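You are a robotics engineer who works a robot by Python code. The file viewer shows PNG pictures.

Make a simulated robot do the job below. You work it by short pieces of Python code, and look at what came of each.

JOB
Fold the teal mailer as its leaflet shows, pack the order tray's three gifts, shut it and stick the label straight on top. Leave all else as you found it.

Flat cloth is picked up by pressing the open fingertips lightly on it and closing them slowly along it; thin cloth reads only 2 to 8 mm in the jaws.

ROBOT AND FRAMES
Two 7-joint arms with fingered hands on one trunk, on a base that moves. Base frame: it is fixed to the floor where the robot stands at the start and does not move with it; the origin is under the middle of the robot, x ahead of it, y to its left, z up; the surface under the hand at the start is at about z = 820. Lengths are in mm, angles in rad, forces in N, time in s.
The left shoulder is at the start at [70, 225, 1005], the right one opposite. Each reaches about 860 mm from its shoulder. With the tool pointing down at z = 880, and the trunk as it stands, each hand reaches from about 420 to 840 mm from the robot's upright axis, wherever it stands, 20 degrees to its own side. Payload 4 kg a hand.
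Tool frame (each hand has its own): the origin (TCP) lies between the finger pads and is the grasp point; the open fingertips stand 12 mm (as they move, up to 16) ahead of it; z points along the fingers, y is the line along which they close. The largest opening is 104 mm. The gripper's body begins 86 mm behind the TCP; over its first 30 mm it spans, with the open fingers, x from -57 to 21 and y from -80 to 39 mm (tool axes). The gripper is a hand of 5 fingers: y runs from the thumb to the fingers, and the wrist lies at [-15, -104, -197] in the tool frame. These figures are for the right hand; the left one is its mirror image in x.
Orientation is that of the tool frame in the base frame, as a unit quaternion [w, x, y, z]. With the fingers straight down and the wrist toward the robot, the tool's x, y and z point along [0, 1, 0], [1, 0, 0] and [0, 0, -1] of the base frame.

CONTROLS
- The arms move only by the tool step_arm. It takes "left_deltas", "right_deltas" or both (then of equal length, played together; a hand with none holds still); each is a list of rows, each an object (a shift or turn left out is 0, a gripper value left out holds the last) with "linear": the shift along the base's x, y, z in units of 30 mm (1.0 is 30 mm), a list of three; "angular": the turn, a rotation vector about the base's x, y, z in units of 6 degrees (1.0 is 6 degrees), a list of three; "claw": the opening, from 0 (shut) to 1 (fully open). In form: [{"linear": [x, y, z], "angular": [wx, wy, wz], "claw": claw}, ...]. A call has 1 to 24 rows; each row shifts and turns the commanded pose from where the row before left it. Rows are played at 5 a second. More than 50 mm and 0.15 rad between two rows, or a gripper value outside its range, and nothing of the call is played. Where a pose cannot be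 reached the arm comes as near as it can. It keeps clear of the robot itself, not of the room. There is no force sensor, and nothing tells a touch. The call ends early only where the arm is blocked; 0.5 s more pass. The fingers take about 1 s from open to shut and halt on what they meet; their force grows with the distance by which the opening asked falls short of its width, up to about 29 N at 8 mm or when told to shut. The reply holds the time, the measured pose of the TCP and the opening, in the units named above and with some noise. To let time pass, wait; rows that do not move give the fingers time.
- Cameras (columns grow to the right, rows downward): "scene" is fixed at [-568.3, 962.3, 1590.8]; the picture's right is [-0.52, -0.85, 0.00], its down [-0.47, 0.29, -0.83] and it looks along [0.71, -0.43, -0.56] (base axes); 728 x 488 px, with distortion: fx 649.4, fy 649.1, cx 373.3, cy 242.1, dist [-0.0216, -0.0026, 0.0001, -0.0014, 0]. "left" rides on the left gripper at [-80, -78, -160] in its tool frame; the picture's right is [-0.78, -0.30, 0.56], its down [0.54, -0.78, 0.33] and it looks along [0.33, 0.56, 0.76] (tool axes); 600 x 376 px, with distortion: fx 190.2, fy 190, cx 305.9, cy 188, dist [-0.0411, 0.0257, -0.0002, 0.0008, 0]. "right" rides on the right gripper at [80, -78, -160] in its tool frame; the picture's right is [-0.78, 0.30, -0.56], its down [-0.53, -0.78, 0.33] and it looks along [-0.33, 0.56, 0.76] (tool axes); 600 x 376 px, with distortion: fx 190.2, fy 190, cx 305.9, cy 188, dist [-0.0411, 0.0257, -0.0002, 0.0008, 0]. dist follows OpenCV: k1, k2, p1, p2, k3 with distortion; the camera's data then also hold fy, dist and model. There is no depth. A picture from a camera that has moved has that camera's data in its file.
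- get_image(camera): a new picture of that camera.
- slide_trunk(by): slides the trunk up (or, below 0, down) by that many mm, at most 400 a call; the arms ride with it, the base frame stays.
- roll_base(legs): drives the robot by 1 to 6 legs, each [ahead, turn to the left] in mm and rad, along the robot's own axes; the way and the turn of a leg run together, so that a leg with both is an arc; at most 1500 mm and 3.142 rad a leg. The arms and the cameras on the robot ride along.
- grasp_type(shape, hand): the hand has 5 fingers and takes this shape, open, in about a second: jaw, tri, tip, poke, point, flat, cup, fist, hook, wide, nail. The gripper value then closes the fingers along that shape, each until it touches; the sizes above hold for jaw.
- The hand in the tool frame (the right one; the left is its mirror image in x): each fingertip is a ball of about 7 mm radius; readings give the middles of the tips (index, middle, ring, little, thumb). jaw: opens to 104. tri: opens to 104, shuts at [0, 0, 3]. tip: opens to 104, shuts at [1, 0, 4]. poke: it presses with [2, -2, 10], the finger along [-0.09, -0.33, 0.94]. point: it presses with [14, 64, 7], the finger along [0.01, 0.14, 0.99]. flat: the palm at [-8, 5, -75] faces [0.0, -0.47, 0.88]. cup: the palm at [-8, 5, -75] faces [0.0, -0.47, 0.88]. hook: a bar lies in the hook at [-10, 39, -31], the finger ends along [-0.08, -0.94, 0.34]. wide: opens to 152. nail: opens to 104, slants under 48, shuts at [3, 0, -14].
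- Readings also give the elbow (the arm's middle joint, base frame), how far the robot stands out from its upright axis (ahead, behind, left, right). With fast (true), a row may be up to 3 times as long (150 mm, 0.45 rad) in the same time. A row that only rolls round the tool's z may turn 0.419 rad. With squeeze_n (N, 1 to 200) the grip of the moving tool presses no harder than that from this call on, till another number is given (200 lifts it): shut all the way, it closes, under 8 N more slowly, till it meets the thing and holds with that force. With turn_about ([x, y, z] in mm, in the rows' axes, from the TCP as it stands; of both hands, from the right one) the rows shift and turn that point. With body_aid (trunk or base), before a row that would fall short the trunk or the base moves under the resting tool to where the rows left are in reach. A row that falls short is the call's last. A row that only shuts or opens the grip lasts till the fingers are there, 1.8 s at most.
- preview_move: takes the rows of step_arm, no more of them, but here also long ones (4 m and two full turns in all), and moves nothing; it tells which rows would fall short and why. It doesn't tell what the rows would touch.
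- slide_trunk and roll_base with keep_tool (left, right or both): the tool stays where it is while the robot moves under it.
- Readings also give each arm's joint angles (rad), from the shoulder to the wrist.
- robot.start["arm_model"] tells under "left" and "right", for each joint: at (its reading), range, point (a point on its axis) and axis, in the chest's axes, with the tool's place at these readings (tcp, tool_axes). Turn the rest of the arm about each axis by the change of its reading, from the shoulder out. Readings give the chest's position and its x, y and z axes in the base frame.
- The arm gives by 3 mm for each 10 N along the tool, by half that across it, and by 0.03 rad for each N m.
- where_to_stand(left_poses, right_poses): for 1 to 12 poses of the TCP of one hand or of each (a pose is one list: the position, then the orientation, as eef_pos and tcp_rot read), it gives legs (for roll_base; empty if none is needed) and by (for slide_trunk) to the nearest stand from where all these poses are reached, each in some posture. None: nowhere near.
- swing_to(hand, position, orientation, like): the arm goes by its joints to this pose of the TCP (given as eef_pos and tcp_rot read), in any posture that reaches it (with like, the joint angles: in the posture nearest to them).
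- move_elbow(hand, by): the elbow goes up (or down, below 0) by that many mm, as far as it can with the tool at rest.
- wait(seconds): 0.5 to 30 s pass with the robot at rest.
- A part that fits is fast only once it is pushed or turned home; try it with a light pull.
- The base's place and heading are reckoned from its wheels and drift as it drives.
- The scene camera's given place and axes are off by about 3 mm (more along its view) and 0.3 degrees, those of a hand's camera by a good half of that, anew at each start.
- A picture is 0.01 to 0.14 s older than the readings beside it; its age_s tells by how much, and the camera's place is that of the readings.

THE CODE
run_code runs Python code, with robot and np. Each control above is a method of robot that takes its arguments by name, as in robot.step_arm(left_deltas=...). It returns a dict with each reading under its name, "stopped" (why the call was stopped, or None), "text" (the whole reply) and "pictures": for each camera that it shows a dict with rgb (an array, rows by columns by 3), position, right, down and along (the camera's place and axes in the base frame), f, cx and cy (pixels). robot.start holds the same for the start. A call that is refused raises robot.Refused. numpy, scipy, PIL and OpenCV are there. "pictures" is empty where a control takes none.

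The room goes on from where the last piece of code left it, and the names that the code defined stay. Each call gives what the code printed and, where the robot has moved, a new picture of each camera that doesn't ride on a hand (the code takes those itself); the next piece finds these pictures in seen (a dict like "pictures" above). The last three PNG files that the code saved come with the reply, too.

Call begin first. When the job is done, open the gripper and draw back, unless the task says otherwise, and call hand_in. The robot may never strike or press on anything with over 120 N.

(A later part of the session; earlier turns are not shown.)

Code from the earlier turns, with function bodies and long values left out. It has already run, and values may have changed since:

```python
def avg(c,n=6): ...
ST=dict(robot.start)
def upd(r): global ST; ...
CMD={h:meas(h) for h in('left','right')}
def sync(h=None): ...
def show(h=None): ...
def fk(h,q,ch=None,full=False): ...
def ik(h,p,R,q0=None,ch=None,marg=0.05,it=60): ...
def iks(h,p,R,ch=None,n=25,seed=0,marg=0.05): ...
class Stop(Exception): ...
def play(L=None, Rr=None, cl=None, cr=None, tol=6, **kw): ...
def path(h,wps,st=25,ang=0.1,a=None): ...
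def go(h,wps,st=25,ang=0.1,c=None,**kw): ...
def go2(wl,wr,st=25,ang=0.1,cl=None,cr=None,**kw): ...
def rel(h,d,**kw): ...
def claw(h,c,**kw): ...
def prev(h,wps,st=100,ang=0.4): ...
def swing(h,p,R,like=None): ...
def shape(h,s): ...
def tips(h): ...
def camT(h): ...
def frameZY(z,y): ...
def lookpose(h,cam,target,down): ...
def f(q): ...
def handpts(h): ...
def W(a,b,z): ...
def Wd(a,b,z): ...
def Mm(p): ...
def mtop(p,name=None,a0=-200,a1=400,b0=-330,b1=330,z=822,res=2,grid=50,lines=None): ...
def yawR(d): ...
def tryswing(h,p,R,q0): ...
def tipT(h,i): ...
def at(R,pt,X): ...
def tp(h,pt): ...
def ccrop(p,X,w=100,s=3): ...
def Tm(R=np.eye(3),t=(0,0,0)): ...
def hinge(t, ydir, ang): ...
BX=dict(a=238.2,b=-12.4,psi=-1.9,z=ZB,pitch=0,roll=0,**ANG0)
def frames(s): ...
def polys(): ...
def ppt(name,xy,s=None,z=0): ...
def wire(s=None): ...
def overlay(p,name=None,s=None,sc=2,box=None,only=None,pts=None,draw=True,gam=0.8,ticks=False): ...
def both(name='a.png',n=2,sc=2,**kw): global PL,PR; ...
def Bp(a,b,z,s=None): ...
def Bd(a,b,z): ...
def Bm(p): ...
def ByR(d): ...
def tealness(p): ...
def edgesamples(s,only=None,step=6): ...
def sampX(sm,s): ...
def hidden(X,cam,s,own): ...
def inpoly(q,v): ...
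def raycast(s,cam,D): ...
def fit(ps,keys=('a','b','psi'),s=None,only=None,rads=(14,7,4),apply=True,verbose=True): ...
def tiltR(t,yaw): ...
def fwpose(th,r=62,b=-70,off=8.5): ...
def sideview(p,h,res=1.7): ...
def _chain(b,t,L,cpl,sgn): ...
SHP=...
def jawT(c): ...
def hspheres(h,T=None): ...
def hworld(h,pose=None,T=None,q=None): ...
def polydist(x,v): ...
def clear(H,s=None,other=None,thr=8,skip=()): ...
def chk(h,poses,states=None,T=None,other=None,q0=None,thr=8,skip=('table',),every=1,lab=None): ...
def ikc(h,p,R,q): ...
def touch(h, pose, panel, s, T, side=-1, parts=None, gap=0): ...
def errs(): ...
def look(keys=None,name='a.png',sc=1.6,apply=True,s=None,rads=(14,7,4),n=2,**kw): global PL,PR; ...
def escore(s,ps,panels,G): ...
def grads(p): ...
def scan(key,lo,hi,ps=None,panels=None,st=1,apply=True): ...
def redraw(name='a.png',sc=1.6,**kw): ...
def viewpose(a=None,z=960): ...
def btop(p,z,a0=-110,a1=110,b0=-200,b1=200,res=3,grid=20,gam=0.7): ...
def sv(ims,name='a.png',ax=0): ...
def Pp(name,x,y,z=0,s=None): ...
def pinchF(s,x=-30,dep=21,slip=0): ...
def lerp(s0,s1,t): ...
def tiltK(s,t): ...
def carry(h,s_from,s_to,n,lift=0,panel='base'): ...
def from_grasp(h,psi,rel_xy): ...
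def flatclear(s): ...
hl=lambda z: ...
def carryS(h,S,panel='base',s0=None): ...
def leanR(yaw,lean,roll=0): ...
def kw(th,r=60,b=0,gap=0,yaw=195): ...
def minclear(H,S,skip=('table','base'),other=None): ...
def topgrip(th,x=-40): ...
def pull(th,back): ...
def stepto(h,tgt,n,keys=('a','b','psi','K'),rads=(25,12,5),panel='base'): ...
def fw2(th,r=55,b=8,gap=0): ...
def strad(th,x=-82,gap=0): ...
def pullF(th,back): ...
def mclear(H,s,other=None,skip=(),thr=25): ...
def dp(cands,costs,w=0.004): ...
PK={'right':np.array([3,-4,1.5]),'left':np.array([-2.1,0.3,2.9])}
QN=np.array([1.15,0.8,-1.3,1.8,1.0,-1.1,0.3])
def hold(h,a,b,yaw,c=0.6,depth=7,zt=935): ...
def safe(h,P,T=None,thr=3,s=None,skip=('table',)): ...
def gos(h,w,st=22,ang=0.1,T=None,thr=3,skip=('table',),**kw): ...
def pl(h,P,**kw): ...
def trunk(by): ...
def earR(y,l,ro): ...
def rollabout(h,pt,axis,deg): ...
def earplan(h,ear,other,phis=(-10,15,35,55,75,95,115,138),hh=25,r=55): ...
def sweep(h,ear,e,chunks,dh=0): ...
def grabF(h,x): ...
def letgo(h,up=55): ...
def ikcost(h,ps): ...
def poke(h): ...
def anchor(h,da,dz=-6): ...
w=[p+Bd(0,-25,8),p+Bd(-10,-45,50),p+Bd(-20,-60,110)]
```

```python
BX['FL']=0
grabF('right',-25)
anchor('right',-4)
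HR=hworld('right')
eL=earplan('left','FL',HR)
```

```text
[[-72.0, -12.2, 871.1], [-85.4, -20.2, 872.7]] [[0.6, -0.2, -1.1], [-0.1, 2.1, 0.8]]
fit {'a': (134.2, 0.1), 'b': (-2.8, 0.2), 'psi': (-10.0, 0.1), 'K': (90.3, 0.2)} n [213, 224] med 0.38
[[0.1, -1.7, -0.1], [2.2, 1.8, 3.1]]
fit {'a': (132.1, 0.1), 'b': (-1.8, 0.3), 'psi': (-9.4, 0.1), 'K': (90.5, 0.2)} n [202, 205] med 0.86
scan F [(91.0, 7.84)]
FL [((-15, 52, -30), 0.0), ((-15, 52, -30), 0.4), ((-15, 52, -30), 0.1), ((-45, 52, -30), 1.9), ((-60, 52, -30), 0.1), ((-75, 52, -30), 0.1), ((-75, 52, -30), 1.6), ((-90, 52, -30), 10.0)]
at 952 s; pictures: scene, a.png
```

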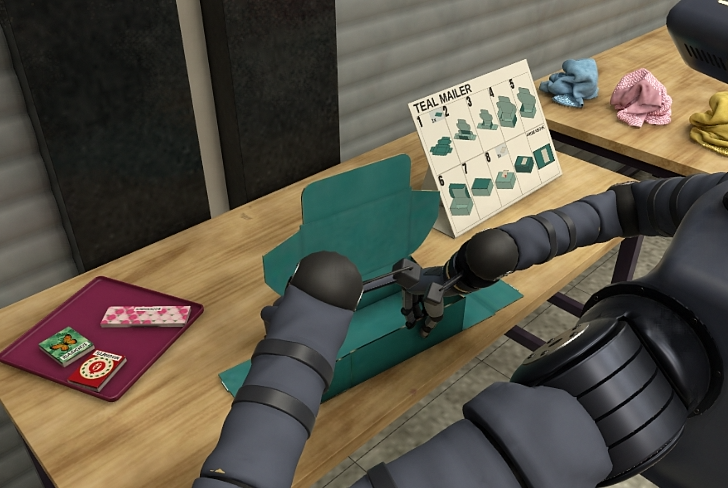

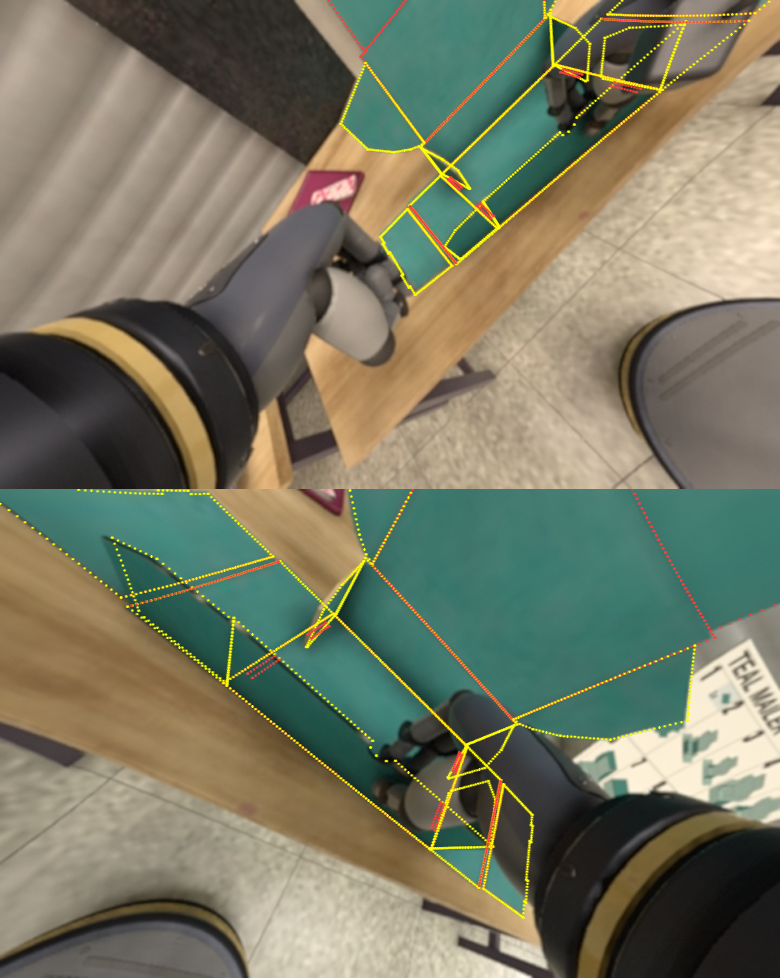

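```python
anchor('right',-3.5,dz=-1)
print(BX['F'])
HR=hworld('right')
eL=earplan('left','FL',HR)
P0=eL(-14)
print(Bm(P0[0]))
w=[(P0[0]+Bd(-30,10,60),P0[1]),P0]
safe('left',path('left',w,20),T='poke',thr=2)
```

```text
[[-0.4, -1.6, 0.7], [1.9, -0.5, 3.7]]
fit {'a': (130.2, 0.1), 'b': (0.4, 0.2), 'psi': (-8.2, 0.1), 'K': (90.7, 0.2)} n [194, 189] med 0.66
scan F [(87.0, 8.18)]
87.0
FL [((0, 52, -30), 0.0), ((0, 52, -30), 0.9), ((-15, 52, -30), 0.4), ((-30, 52, -30), 2.0), ((-60, 52, -30), 0.1), ((-60, 52, -30), 0.1), ((-75, 52, -30), 1.6), ((-90, 52, -30), 6.4)]
[-103.1  169.5  845.7]
UNSAFE 16 [(1, 5, {}), (2, 14, {}), (3, 20, {}), (4, 24, {}), (5, 24, {}), (6, 20, {})]
Traceback (most recent call last):
  File "code113", line 8, in <module>
    safe('left',path('left',w,20),T='poke',thr=2)
    ~~~~^^^^^^^^^^^^^^^^^^^^^^^^^^^^^^^^^^^^^^^^^
  File "code84", line 12, in safe
    if bad: print('UNSAFE',len(P),bad[:6]);raise Stop()
                                           ^^^^^^^^^^^^
Stop
at 954 s; pictures: scene, a.png
```

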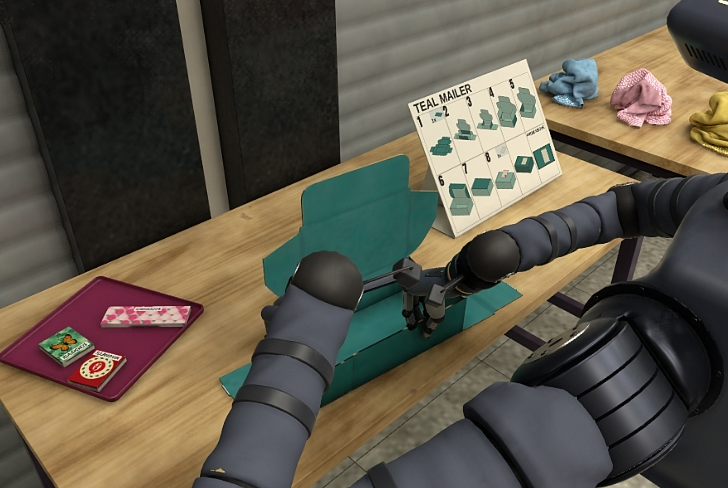

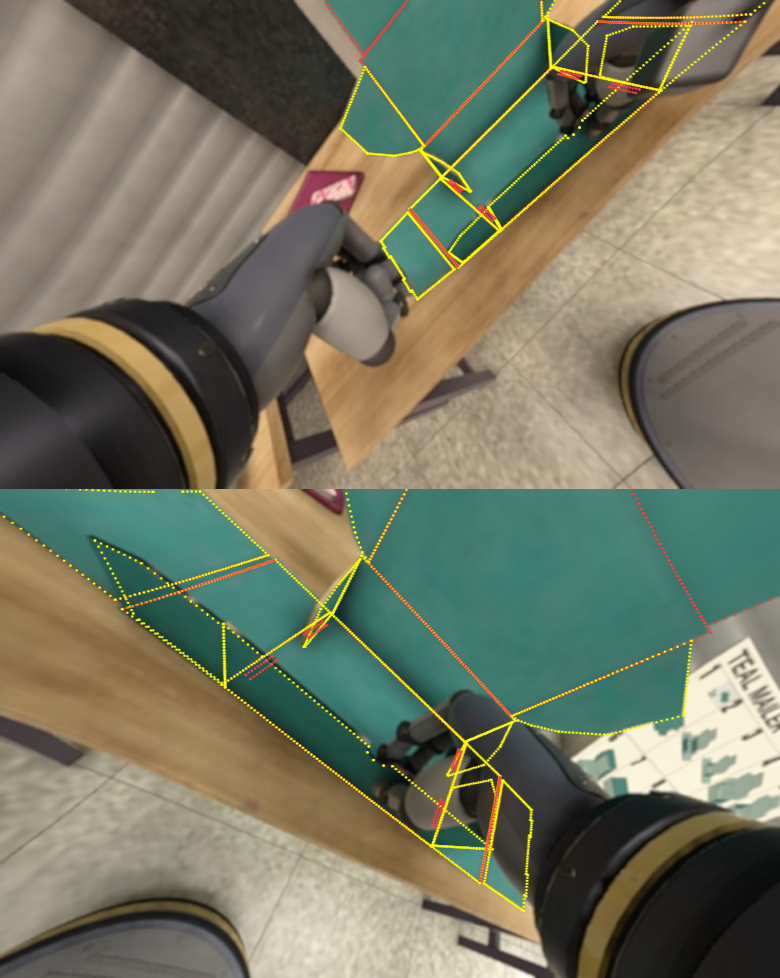

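```python
print(Mm(CMD['left'][0]),Mm(P0[0]))
for via in [(W(20,270,920),yawR(-20)),(W(30,290,900),yawR(-20)),(W(0,280,900),yawR(-10))]:
    w=[via,(P0[0]+Bd(-25,25,30),P0[1]),P0]
    try:
        safe('left',path('left',w,20),T='poke',thr=2);print('ok',Mm(via[0]));break
    except Stop: pass
q=np.array(ST['left_joint angles'])
for p in path('left',w,20)+[eL(p) for p in range(-10,133,6)]:
    q,e=ikc('left',p[0],p[1],q);print(q.round(2),round(e,1))
```

```text
[ 17.80843092 240.3714625  999.3       ] [ 52.39128627 182.87774906 845.71239204]
ok [ 20. 270. 920.]
[ 0.63  1.22 -0.65  2.38  0.97 -1.28  0.71] 0.0
[ 0.6   1.26 -0.69  2.37  0.94 -1.21  0.71] 0.0
[ 0.57  1.28 -0.72  2.35  0.91 -1.14  0.71] 0.0
[ 0.54  1.3  -0.75  2.33  0.87 -1.08  0.71] 0.0
[ 0.51  1.31 -0.77  2.31  0.84 -1.02  0.71] 0.0
[ 0.44  1.33 -0.77  2.35  0.68 -0.96  0.86] 0.0
[ 0.37  1.33 -0.77  2.38  0.5  -0.93  1.02] 0.0
[ 0.29  1.32 -0.76  2.4   0.31 -0.92  1.17] 0.0
[ 0.21  1.29 -0.76  2.41  0.12 -0.93  1.32] 0.0
[ 0.13  1.25 -0.74  2.42 -0.07 -0.96  1.44] 0.0
[ 0.06  1.19 -0.73  2.41 -0.24 -0.99  1.53] 0.0
[-0.02  1.11 -0.72  2.4  -0.41 -1.02  1.61] 0.0
[-0.08  1.03 -0.7   2.37 -0.57 -1.03  1.67] 0.0
[-0.14  0.94 -0.69  2.34 -0.72 -1.04  1.73] 0.0
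[-0.19  0.84 -0.68  2.29 -0.88 -1.04  1.79] 0.0
[-0.23  0.75 -0.67  2.24 -1.03 -1.04  1.87] 0.0
[-0.26  0.66 -0.66  2.18 -1.17 -1.05  1.95] 0.0
[-0.24  0.6  -0.66  2.13 -1.2  -1.02  1.95] 0.0
[-0.22  0.56 -0.67  2.08 -1.22 -1.    1.95] 0.0
[-0.2   0.51 -0.67  2.03 -1.24 -0.98  1.96] 0.0
[-0.2   0.5  -0.66  2.02 -1.24 -0.97  1.95] 0.0
[-0.19  0.49 -0.64  2.02 -1.23 -0.95  1.94] 0.0
[-0.19  0.48 -0.63  2.01 -1.22 -0.94  1.93] 0.0
[-0.18  0.47 -0.62  1.99 -1.21 -0.92  1.92] 0.0
[-0.16  0.46 -0.61  1.98 -1.2  -0.91  1.91] 0.0
[-0.16  0.49 -0.6   1.98 -1.17 -0.84  1.92] 0.0
[-0.15  0.53 -0.58  1.97 -1.14 -0.75  1.94] 0.0
[-0.14  0.56 -0.56  1.96 -1.11 -0.65  1.95] 0.0
[-0.13  0.58 -0.53  1.95 -1.09 -0.54  1.96] 0.0
[-0.12  0.59 -0.5   1.92 -1.07 -0.42  1.95] 0.0
[-0.12  0.59 -0.46  1.9  -1.04 -0.3   1.93] 0.0
[-0.1   0.59 -0.42  1.86 -0.98 -0.16  1.89] 0.0
[-0.04  0.63 -0.41  1.79 -0.9   0.05  1.86] 0.0
[ 0.04  0.66 -0.43  1.7  -0.83  0.24  1.83] 0.0
[ 0.14  0.69 -0.48  1.6  -0.76  0.43  1.8 ] 0.0
[ 0.18  0.7  -0.52  1.58 -0.73  0.45  1.78] 0.0
[ 0.2   0.7  -0.56  1.58 -0.7   0.42  1.76] 0.0
[ 0.21  0.7  -0.59  1.58 -0.67  0.4   1.74] 0.0
[ 0.25  0.71 -0.63  1.56 -0.65  0.43  1.73] 0.0
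[ 0.31  0.71 -0.68  1.5  -0.62  0.52  1.72] 0.0
[ 0.38  0.71 -0.73  1.45 -0.6   0.61  1.71] 0.0
[ 0.43  0.7  -0.78  1.39 -0.59  0.69  1.71] 0.0
[ 0.49  0.69 -0.82  1.34 -0.58  0.76  1.7 ] 0.0
[ 0.54  0.67 -0.86  1.29 -0.57  0.84  1.7 ] 0.0
at 954 s; pictures: none, as the robot has not moved
```

```python
go('left',w,st=20,tol=9);show('left')
ok=sweep('left','FL',eL,[list(range(-10,26,5)),list(range(30,62,3)),list(range(63,97,3))],dh=1)
print(ok)
```

```text
left pos [ 40.4 655.3 847. ] err [-0.5 -0.5  1.3] rerr [0.2 0.  0.2] grip 0.1 elbow [-435.1, 762.5, 915.0] q [-0.222, 0.485, -0.651, 2.037, -1.253, -0.963, 1.936]
fit {'a': (129.1, 0.2), 'b': (-3.7, 0.3), 'psi': (-8.2, 0.1), 'K': (90.6, 0.2), 'FL': (20.7, 0.8)} n [78, 184] med 0.66
25 [[1.6, -1.2, 0.3], [1.4, 0.6, 1.9]]
fit {'a': (128.8, 0.1), 'b': (-2.9, 0.3), 'psi': (-8.4, 0.1), 'K': (90.4, 0.2), 'FL': (52.9, 0.7)} n [125, 181] med 0.37
60 [[2.3, -1.0, -0.9], [1.5, -0.1, 3.6]]
fit {'a': (129.6, 0.1), 'b': (-4.0, 0.3), 'psi': (-8.1, 0.1), 'K': (90.6, 0.1), 'FL': (92.0, 50.0)} n [185, 161] med 0.56
96 [[1.2, -1.1, -0.7], [1.4, 0.4, 3.4]]
True
at 967 s; pictures: scene, a.png
```

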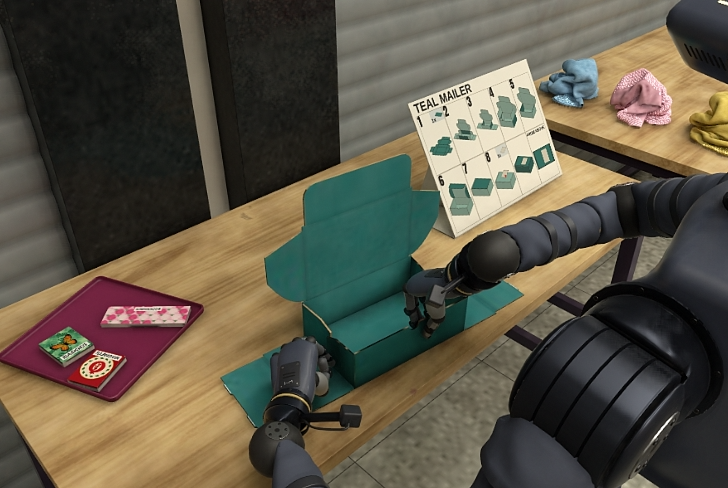

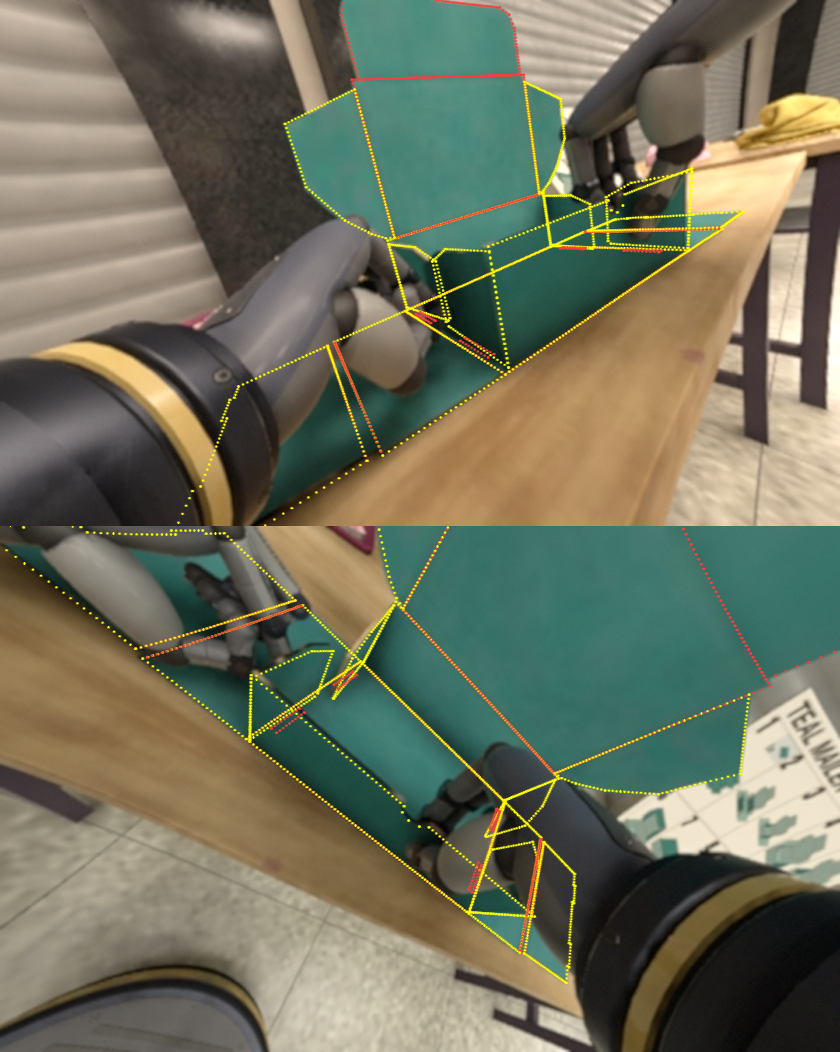

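```python
ok=sweep('left','FL',eL,[list(range(98,132,3))],dh=1)
upd(robot.wait(seconds=0.5))
pl('left',[eL(p,dh=1) for p in range(128,75,-3)])
p,R=CMD['left'];BX['FL']=94
go('left',[p+Bd(0,25,8),p+Bd(-10,45,50),p+Bd(-20,60,90)],st=18,tol=9);show('left')
look(('a','b','psi','K'),sc=1.5);scan('FL',70,115);scan('FR',70,115);scan('KR',70,115);scan('KL',70,115);scan('F',80,100,panels=['F','FL','FR']);redraw(sc=1.5);print(BX)
```

```text
fit {'a': (129.9, 0.1), 'b': (-3.3, 0.4), 'psi': (-8.1, 0.1), 'K': (90.8, 0.1), 'FL': (127.0, 50.0)} n [222, 158] med 0.86
131 [[2.4, -2.1, 1.2], [1.0, -0.3, 3.4]]
left pos [ 95.1 690.8 940.7] err [ 1.2 -2.6  0.1] rerr [ 0.2  0.4 -0.2] grip 0.1 elbow [-369.2, 858.3, 972.8] q [0.052, 0.775, -0.171, 1.791, -1.087, 0.6, 2.271]
fit {'a': (129.4, 0.2), 'b': (-3.2, 0.3), 'psi': (-8.2, 0.1), 'K': (91.1, 0.2)} n [290, 184] med 1.2
scan FL [(84.0, 2.81), (101.0, 1.22)]
scan FR [(111.0, 0.33), (78.0, 0.33), (99.0, 0.28)]
scan KR [(102.0, 2.04), (111.0, 1.79), (92.0, 1.71)]
scan KL [(101.0, 2.88)]
scan F [(88.0, 8.83)]
{'a': 129.39009295914704, 'b': -3.167475071226773, 'psi': -8.237085417946203, 'z': 821.5, 'pitch': 0, 'roll': 0, 'F': 88.0, 'K': 91.05459618129886, 'FL': 84.0, 'FR': 111.0, 'KL': 101.0, 'KR': 102.0, 'SL': 0, 'SR': 0, 'PL': 0, 'PR': 0, 'IL': 0, 'IR': 0, 'LID': 1.3368614512893011, 'DL': 0, 'DR': 0, 'T': 0}
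at 976 s; pictures: scene, a.png
```

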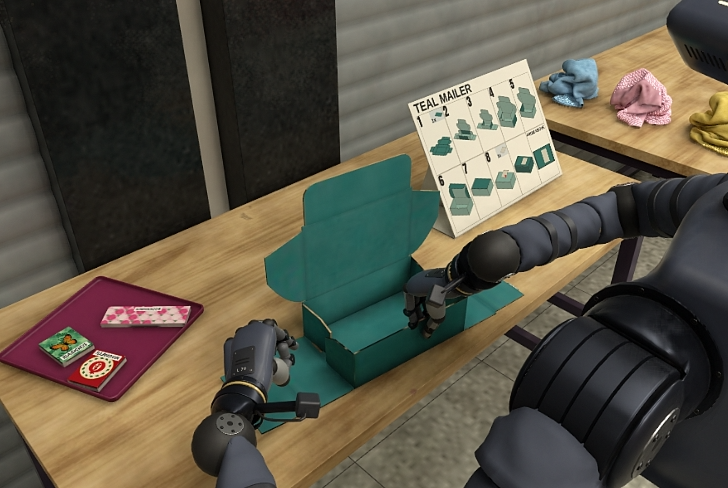

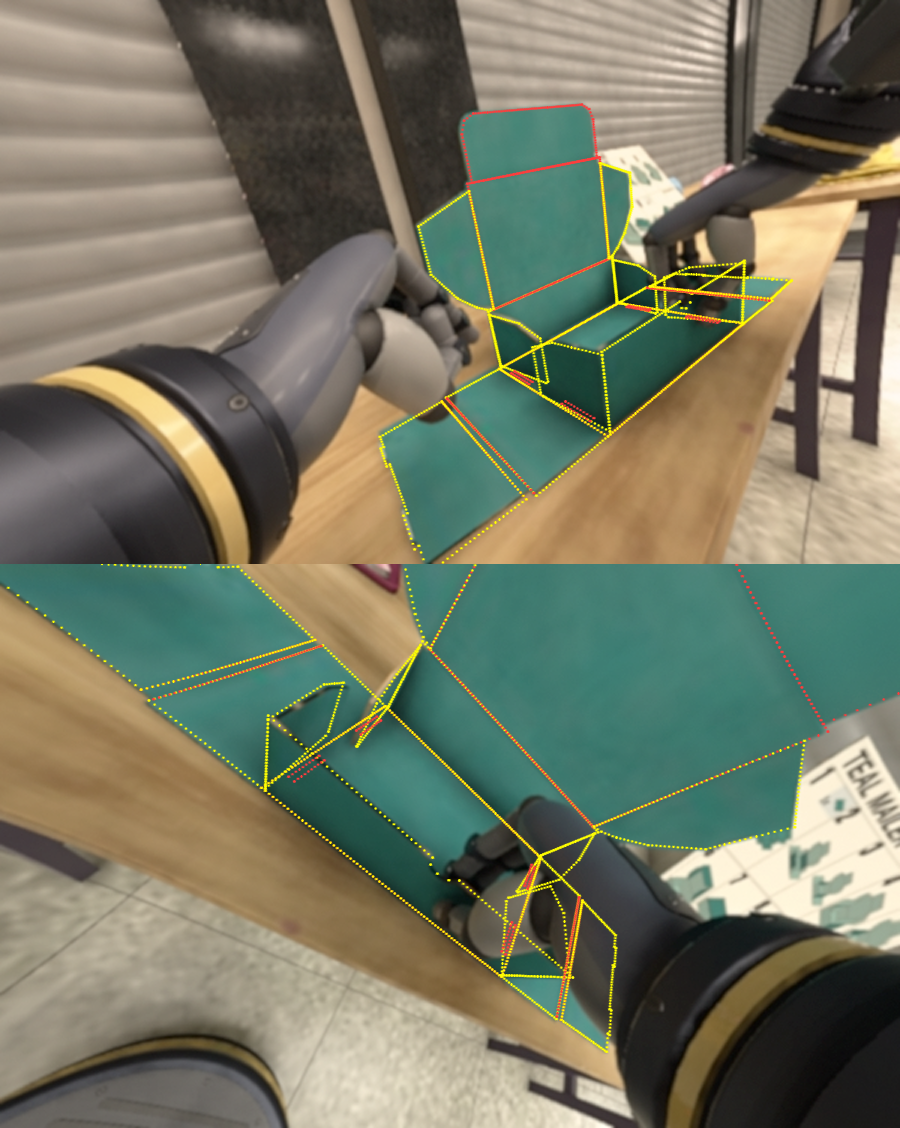

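```python
BX['FR']=92;BX['KR']=99
PL=avg('left',4);PR=avg('right',4)
scan('FL',70,115,ps=[PL],apply=False);scan('FL',70,115,ps=[PR],apply=False)
sv([btop(PL,895,b0=60,b1=200,res=4),btop(PR,895,b0=60,b1=200,res=4)],ax=1)
```

```text
scan FL [(83.0, 1.96), (96.0, 1.14)]
scan FL [(84.0, 0.98), (101.0, 0.52), (109.0, 0.21)]
at 976 s; pictures: a.png
```

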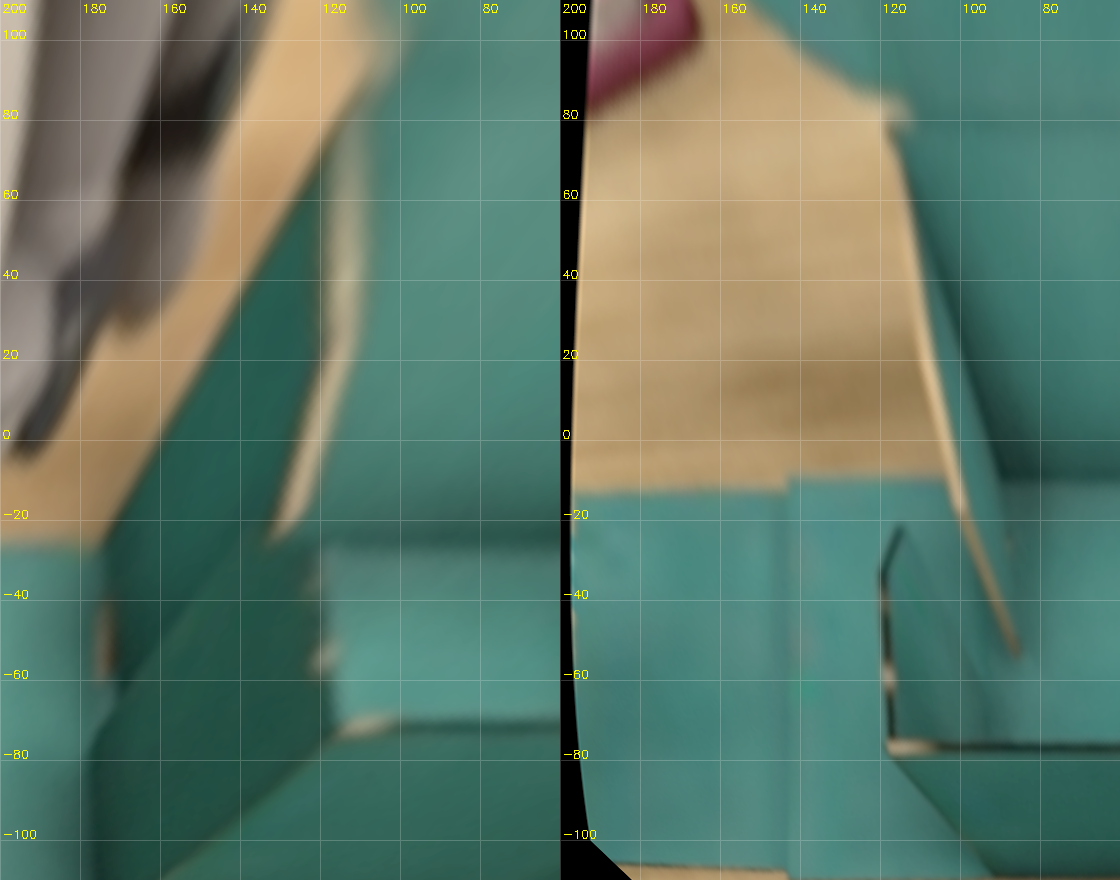

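```python
BX['FL']=85
P0=eL(74,dh=1);p=P0[0]
gos('left',[(p+Bd(-5,35,30),P0[1]),P0],T='poke',thr=0,skip=('table',('It','FL')))
pl('left',[eL(p,dh=1) for p in range(77,138,3)]);upd(robot.wait(seconds=0.7));print(errs())
pl('left',[eL(p,dh=1) for p in range(134,75,-3)])
p,R=CMD['left'];BX['FL']=94
go('left',[p+Bd(0,25,8),p+Bd(-10,45,50),p+Bd(-20,60,90)],st=18,tol=9);show('left')
look(('a','b','psi','K'),sc=1.5);scan('FL',70,115);scan('FL',70,115,ps=[PL],apply=False);scan('FL',70,115,ps=[PR],apply=False)
sv([btop(PL,893,b0=60,b1=200,res=4),btop(PR,893,b0=60,b1=200,res=4)],ax=1)
```

```text
[[1.8, -1.7, -0.1], [0.9, 0.7, 3.0]]
left pos [ 96.7 687.8 938.1] err [ 2.3 -2.  -1.6] rerr [ 0.  -0.  -0.2] grip 0.1 elbow [-367.1, 855.8, 967.3] q [0.054, 0.756, -0.171, 1.784, -1.098, 0.606, 2.264]
fit {'a': (129.4, 0.1), 'b': (-3.0, 0.2), 'psi': (-8.4, 0.0), 'K': (90.8, 0.1)} n [296, 187] med 0.39
scan FL [(98.0, 3.15), (79.0, 0.79)]
scan FL [(97.0, 2.39), (104.0, 1.35), (80.0, 0.67)]
scan FL [(99.0, 1.18), (94.0, 0.87), (79.0, 0.14)]
at 990 s; pictures: scene, a.png
```

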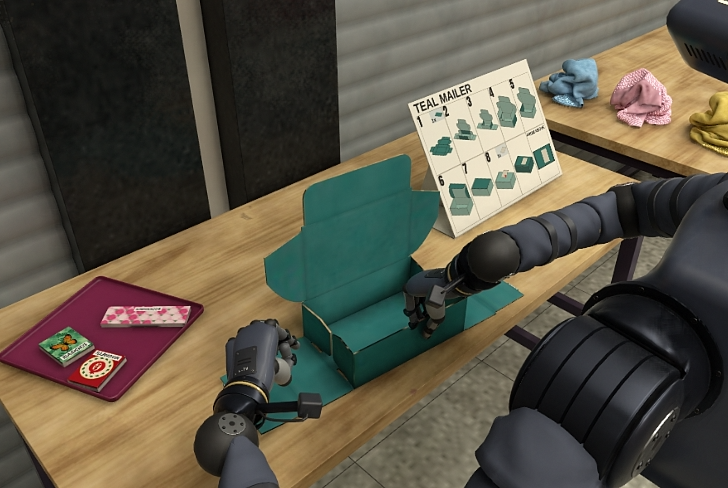

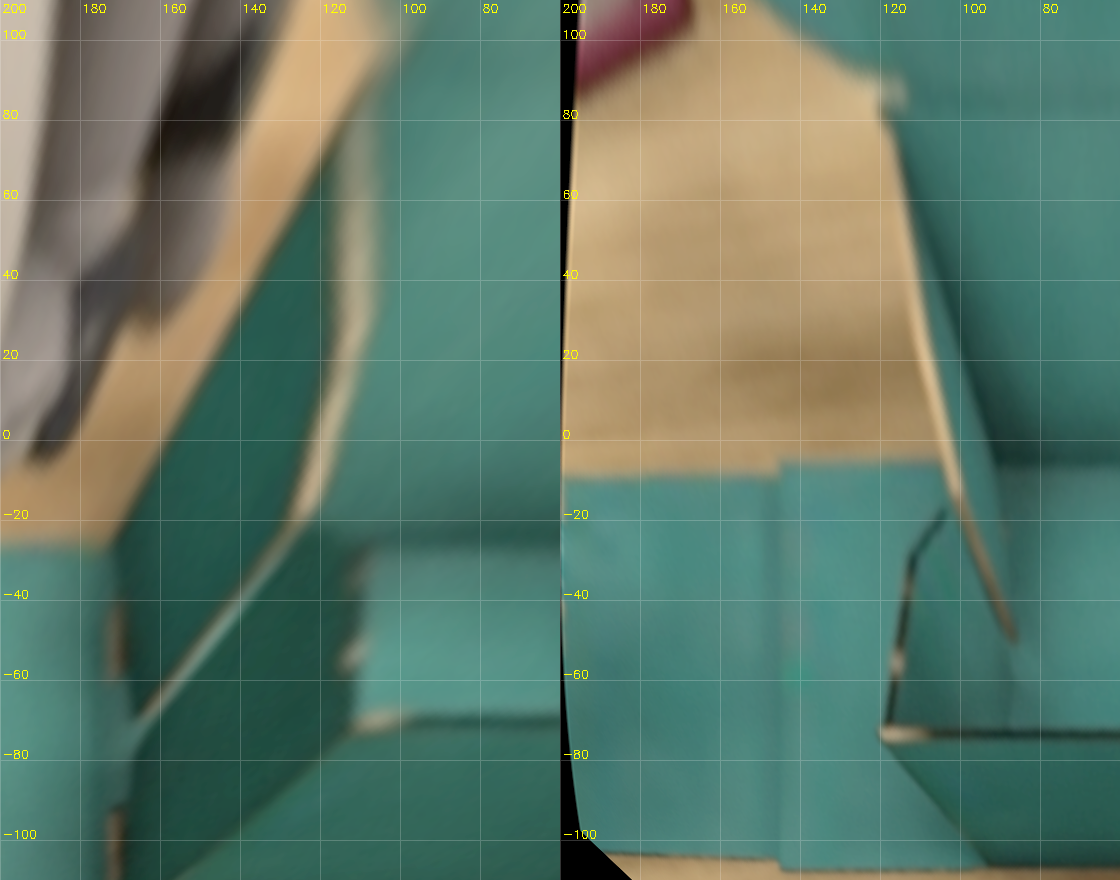

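```python
BX['FL']=98
go('left',[W(30,300,1030)],st=22,tol=9)
tryswing('left',W(30,290,1020),yawR(-20),QN)
look(('a','b','psi','K','LID'),sc=1.3);print(BX)
```

```text
target [ 1.15  1.44 -1.09  2.31  1.21 -1.1   0.62] 0.0
left pos [  -4.5  756.  1021.1] err [0.2 0.7 1.1] rerr [0.  0.  0.1] grip 0.1 elbow [-358.1, 959.9, 1189.9] q [1.073, 1.435, -1.016, 2.314, 1.206, -1.115, 0.62]
fit {'a': (128.3, 0.1), 'b': (-0.6, 0.3), 'psi': (-7.9, 0.1), 'K': (92.4, 0.6), 'LID': (-1.7, 1.1)} n [190, 184] med 0.38
{'a': 128.2720046231336, 'b': -0.5595007454865755, 'psi': -7.886409039314042, 'z': 821.5, 'pitch': 0, 'roll': 0, 'F': 88.0, 'K': 92.36491331457563, 'FL': 98, 'FR': 92, 'KL': 101.0, 'KR': 99, 'SL': 0, 'SR': 0, 'PL': 0, 'PR': 0, 'IL': 0, 'IR': 0, 'LID': -1.6618735798013655, 'DL': 0, 'DR': 0, 'T': 0}
at 996 s; pictures: scene, a.png
```

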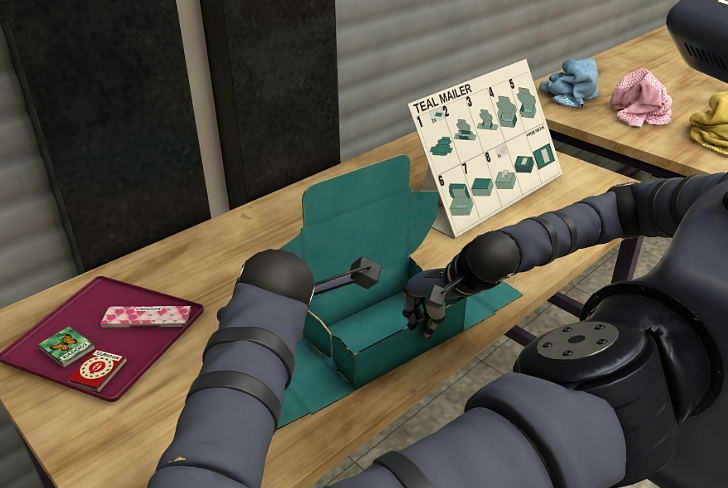

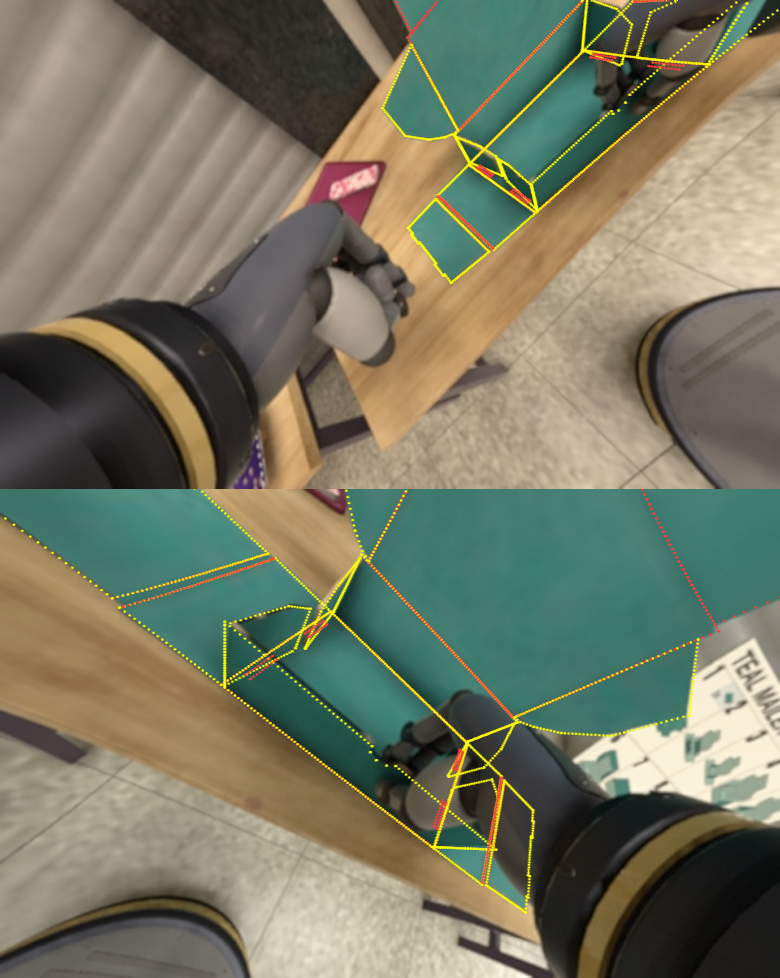

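```python
BX.update(K=91,LID=0,F=89)
print(Bm(Pp('LID',50,100,9.5)),Bm(Pp('IL',30,60,-9)),Bm(Pp('IR',30,60,-9)),Bm(Pp('SL',30,60,-9)),Bm(Pp('SR',30,60,-9)))
sg=np.sign(Bm(Pp('LID',50,100,9.5))[1])
HR=hworld('right')
def lp(K,l=52,y=-15,ro=0,hh=90,x=55):
    s=dict(BX,K=K);return at(earR(y,l,ro),PK['left'],Pp('LID',sg*x,hh,9.5,s)),s
for l in (45,52,60):
  for y in (0,-15,-30):
    out=[]
    for K in (98,90,70,55):
        ps,s=lp(K,l,y);s['K']=min(K,91)
        out.append((round(ikcost('left',ps),1),{k:round(v) for k,v in clear(hworld('left',ps,'poke'),s,HR,thr=8,skip=(('It','LID'),)).items()}))
    print(l,y,out)
```

```text
[ 63.4 -50.  999.3] [ 30.  265.  812.5] [ -30.  -265.   812.5] [ 30.  181.  812.5] [ -30.  -181.   812.5]
45 0 [(0.0, {'wrist/cam': -42, 'cam/wrist': -36}), (0.0, {'wrist/cam': -31, 'cam/wrist': -20, 'Im-LID': -1, 'Ip-LID': 3, 'Mm-LID': 6, 'Mp-LID': 6}), (0.0, {'Im-LID': 4}), (0.0, {'Im-LID': 7})]
45 -15 [(0.0, {'cam/cam': -22, 'wrist/cam': 12}), (0.0, {'cam/cam': -3, 'Im-LID': 0, 'Mm-LID': 3, 'Ip-LID': 3, 'Mp-LID': 3}), (0.0, {'Im-LID': 4}), (0.0, {'Im-LID': 7})]
45 -30 [(np.float64(0.2), {'cam/cam': -17}), (np.float64(0.4), {'cam/cam': -2, 'Mm-LID': 0, 'Mp-LID': 0, 'Rp-LID': 0, 'Im-LID': 0, 'Rm-LID': 0, 'Lm-LID': 1, 'Lp-LID': 1, 'Lm-DL': 3, 'Lp-DL': 3, 'Ip-LID': 4}), (np.float64(0.9), {'Im-LID': 5}), (np.float64(1.5), {'Im-LID': 7})]
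52 0 [(0.0, {'wrist/cam': -43, 'cam/wrist': -43}), (0.0, {'wrist/cam': -38, 'cam/wrist': -34, 'Im-LID': 1, 'Ip-LID': 7}), (0.0, {'Im-LID': 5, 'wrist/cam': 12}), (0.0, {'Im-LID': 8})]
52 -15 [(0.0, {'cam/cam': -26, 'wrist/cam': 13}), (0.0, {'cam/cam': -10, 'Im-LID': 1, 'Mm-LID': 7, 'Mp-LID': 7, 'Ip-LID': 8}), (0.0, {'Im-LID': 5}), (np.float64(0.6), {})]
52 -30 [(np.float64(0.9), {'cam/cam': -15}), (np.float64(1.0), {'cam/cam': -4, 'Im-LID': 2, 'Mm-LID': 3, 'Mp-LID': 3, 'Rp-LID': 3, 'Rm-LID': 3, 'Lm-LID': 5, 'Lp-LID': 5, 'Lm-DL': 6, 'Lp-DL': 6, 'Ip-LID': 8}), (np.float64(1.6), {'Im-LID': 6}), (np.float64(2.1), {})]
60 0 [(0.0, {'cam/wrist': -32, 'wrist/cam': -21}), (0.0, {'cam/palm': -35, 'wrist/cam': -21, 'Im-LID': 3}), (0.0, {'cam/palm': -7, 'Im-LID': 7}), (0.0, {'cam/palm': 4})]
60 -15 [(0.0, {'cam/cam': -6}), (np.float64(0.1), {'cam/cam': 1, 'Im-LID': 3}), (np.float64(0.9), {'Im-LID': 7}), (np.float64(1.7), {})]
60 -30 [(np.float64(1.8), {'cam/cam': 1}), (np.float64(1.9), {'Im-LID': 3, 'Mm-LID': 7, 'Mp-LID': 7, 'Rp-LID': 7, 'Rm-LID': 7, 'cam/cam': 7}), (np.float64(2.4), {'Im-LID': 7}), (np.float64(2.0), {})]
at 996 s; pictures: none, as the robot has not moved
```

```python
res=[]
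for x in (70,90):
 for hh in (90,120):
  for l in (52,60,70):
   for y in (0,-15,-30,-45):
    for ro in (-30,0,30,60):
        m=99;kk=0
        for K in (98,90,65):
            ps,s=lp(K,l,y,ro,hh,x);s['K']=min(K,91)
            c=clear(hworld('left',ps,'poke'),s,HR,thr=25,skip=(('It','LID'),('Im','LID')))
            m=min([m]+[v+(8 if 'LID' in k else 0) for k,v in c.items()])
        if m>10: res.append((round(m),x,hh,l,y,ro,round(max(ikcost('left',lp(K,l,y,ro,hh,x)[0]) for K in (98,65)),1)))
res.sort(reverse=True);print(res[:25])
```

```text
[(24, 70, 90, 70, -15, 60, np.float64(2.3)), (19, 70, 120, 70, 0, 60, np.float64(1.6)), (19, 70, 120, 70, -15, 60, np.float64(2.5)), (18, 70, 90, 60, 0, 60, np.float64(1.1)), (16, 70, 120, 70, -15, 30, np.float64(2.2)), (16, 70, 90, 70, -30, 60, 0.0), (15, 90, 90, 70, -15, 0, np.float64(5.3)), (15, 70, 120, 70, -30, 60, np.float64(0.1)), (15, 70, 90, 60, 0, 30, np.float64(0.4)), (15, 70, 90, 60, -15, 30, np.float64(2.3)), (14, 70, 120, 70, 0, 30, np.float64(1.5)), (14, 70, 120, 60, 0, 60, np.float64(1.1)), (14, 70, 90, 60, -15, 60, np.float64(2.2)), (13, 90, 120, 70, 0, 30, np.float64(1.7)), (13, 90, 120, 70, -15, 30, np.float64(2.4)), (13, 90, 90, 60, 0, 30, np.float64(0.6)), (12, 90, 120, 70, 0, 60, np.float64(1.8)), (12, 90, 120, 70, -30, 30, np.float64(0.9)), (12, 90, 120, 60, 0, 60, np.float64(1.3)), (12, 90, 120, 60, -15, 30, np.float64(2.3)), (12, 90, 90, 60, 0, 60, np.float64(1.3)), (12, 90, 90, 60, -15, 30, np.float64(2.5)), (12, 70, 120, 60, -15, 60, np.float64(2.0)), (12, 70, 90, 70, -30, 30, np.float64(0.8)), (11, 90, 120, 70, -15, 60, np.float64(2.3))]
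at 996 s; pictures: none, as the robot has not moved
```

```python
LP=lambda K:lp(K,70,-15,60,90,70)[0]
P0=LP(100)
w=[(P0[0]+Bd(-25,70,20),P0[1]),P0]
q=np.array(ST['left_joint angles'])
for i,p in enumerate(path('left',w,20)+[LP(k) for k in range(98,60,-4)]):
    q,e=ikc('left',p[0],p[1],q)
    if i%3==0: print(q.round(2),round(e,1))
gos('left',w,T='poke');show('left')
def lidpush(K):
    pl('left',[LP(k) for k in np.linspace(98,K,9)]);upd(robot.wait(seconds=0.5));print(errs())
    s=look(('a','b','psi','K','LID'),apply=False,s=dict(BX,K=K+6,LID=-8),sc=1.3,name='b.png',n=1)
    pl('left',[LP(k) for k in np.linspace(K,102,9)]);upd(robot.wait(seconds=1))
    look(('a','b','psi','K','LID'),sc=1.3,s=dict(BX,K=87,LID=-1),rads=(25,12,5))
lidpush(72)
```

```text
[ 1.05  1.43 -1.02  2.33  1.13 -1.05  0.6 ] 0.0
[ 0.97  1.4  -1.05  2.37  0.86 -0.84  0.55] 0.0
[ 0.86  1.35 -1.05  2.34  0.56 -0.62  0.51] 0.0
[ 0.74  1.27 -1.03  2.26  0.27 -0.39  0.46] 0.0
[ 0.63  1.16 -0.96  2.11  0.03 -0.13  0.38] 0.0
[ 0.6   1.02 -0.92  1.92 -0.13  0.17  0.25] 0.0
[ 0.67  0.86 -1.01  1.87 -0.18  0.07  0.23] 0.0
[ 0.74  0.79 -1.06  1.79 -0.18  0.06  0.24] 0.0
[ 0.82  0.73 -1.1   1.65 -0.18  0.12  0.26] 0.0
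[ 0.88  0.65 -1.12  1.49 -0.19  0.19  0.27] 0.0
left pos [186.2 567.2 986.4] err [ 1.6 -1.6 -0.3] rerr [ 0.1 -0.  -0.2] grip 0.1 elbow [-243.3, 882.6, 1029.0] q [0.688, 0.812, -1.031, 1.848, -0.284, 0.042, 0.316]
[[-0.1, -0.4, -0.2], [0.4, 1.5, 2.0]]
fit {'a': (127.9, 0.1), 'b': (-1.3, 0.1), 'psi': (-7.8, 0.1), 'K': (73.8, 0.4), 'LID': (-1.5, 0.6)} n [98, 207] med 0.4
fit {'a': (128.4, 0.1), 'b': (-1.7, 0.2), 'psi': (-7.7, 0.1), 'K': (85.7, 0.5), 'LID': (-1.6, 0.8)} n [101, 194] med 0.38
at 1007 s; pictures: scene, b.png, a.png
```

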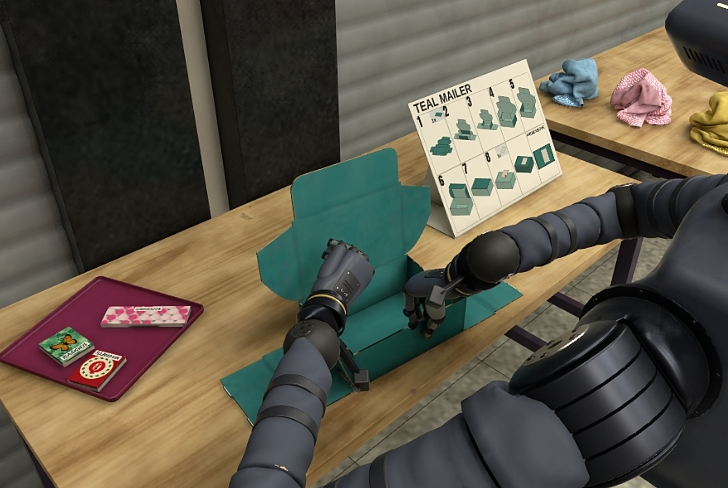

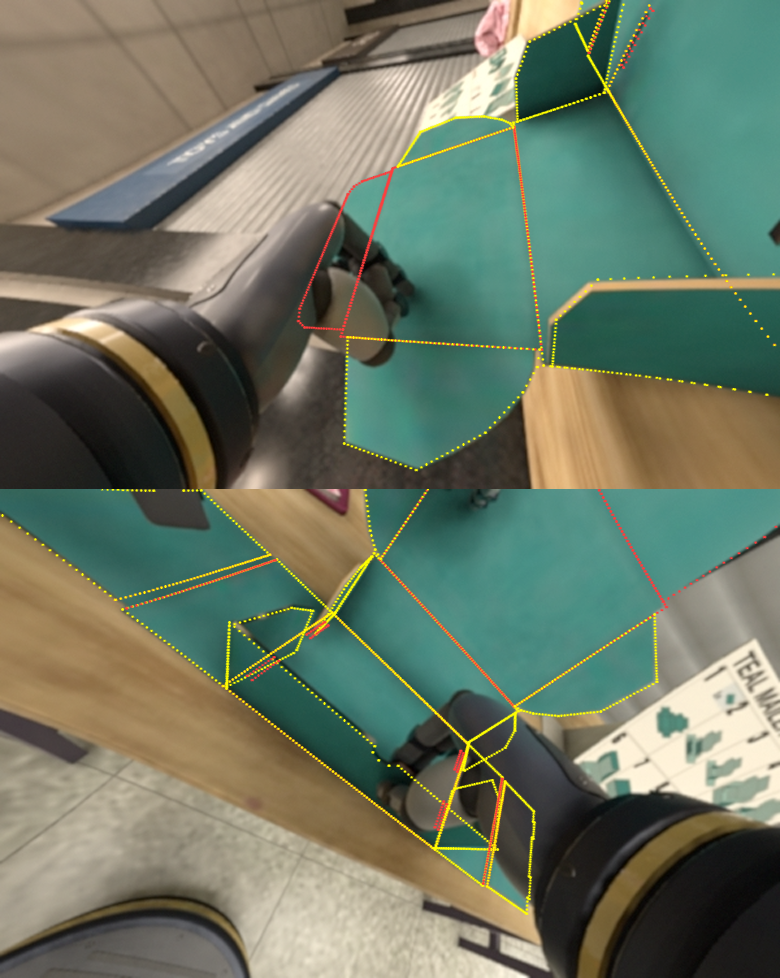

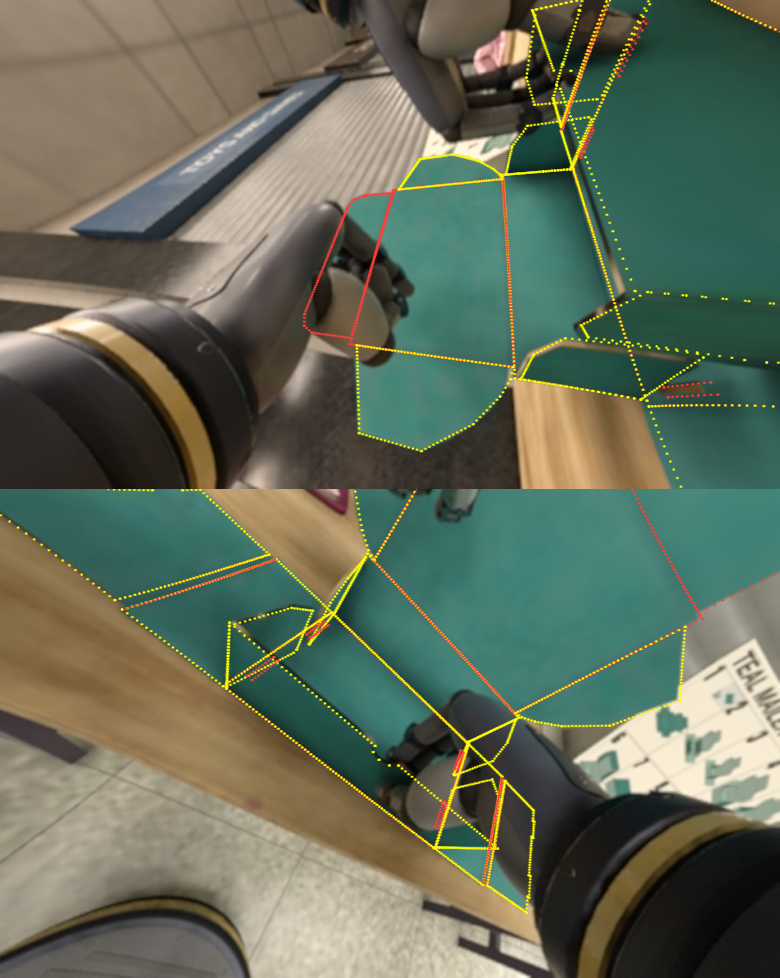

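```python
P0=LP(102)
go('left',[(P0[0]+Bd(-25,70,20),P0[1]),(W(30,290,1020),yawR(-20))],st=20,tol=9);show('left')
shape('left','flat');upd(robot.wait(seconds=0.7));sync('left')
print(ST['left_fingertips'],ST['left_grip_width'],SHP['flat'])
n,c,r=hworld('left',(np.zeros(3),np.eye(3)),'flat')
import collections
for k in dict.fromkeys(n):
    i=[j for j,x in enumerate(n) if x==k];print(k,c[i[0]].round(),c[i[-1]].round(),r[i[0]].round(1))
```

```text
left pos [  -4.9  756.6 1020.7] err [-0.2  1.3  0.7] rerr [ 0.  -0.   0.1] grip 0.1 elbow [-361.1, 958.1, 1188.1] q [1.093, 1.438, -1.023, 2.313, 1.22, -1.121, 0.613]
left flat [[-9.0, 93.2, -19.3], [10.5, 100.1, -13.9], [32.1, 88.8, -16.0], [56.4, 66.6, -27.3], [-42.4, 55.3, -46.4]] 0.1
[[-12.2, 94.2, -21.0], [10.1, 107.2, -19.4], [32.1, 97.3, -23.5], [55.4, 75.5, -36.3], [-40.5, 56.3, -47.4]] 0.1 [[12, 96.5, -25], [-11, 106, -19], [-33, 98, -24], [-54, 72.6, -33], [40, 56, -47.6]]
wrist [  15. -104. -197.] [  15.  -73. -156.] 46.0
palm [  15.  -62. -141.] [ 44.  18. -77.] 32.0
Ip [ -6.  27. -68.] [ -9.  64. -47.] 10.0
Im [ -9.  64. -47.] [-11.  84. -34.] 9.5
It [-11.  84. -34.] [-12.  96. -25.] 8.0
Mp [ 11.  28. -67.] [ 11.  69. -42.] 10.0
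Mm [ 11.  69. -42.] [ 11.  92. -28.] 9.5
Mt [ 11.  92. -28.] [ 11. 106. -19.] 8.0
Rp [ 28.  25. -70.] [ 31.  63. -46.] 10.0
Rm [ 31.  63. -46.] [ 32.  85. -32.] 9.5
Rt [ 32.  85. -32.] [ 33.  98. -24.] 8.0
Lp [ 44.  18. -77.] [ 49.  51. -59.] 10.0
Lm [ 49.  51. -59.] [ 52.  65. -45.] 9.5
Lt [ 52.  65. -45.] [ 54.  73. -33.] 8.0
Tp [ -3. -28. -90.] [-20.  11. -70.] 14.0
Tm [-20.  11. -70.] [-33.  40. -56.] 10.0
Tt [-33.  40. -56.] [-40.  56. -48.] 8.5
cam [ -86.  -86. -172.] [ -20.  -80. -162.] 26.0
at 1013 s; pictures: scene
```

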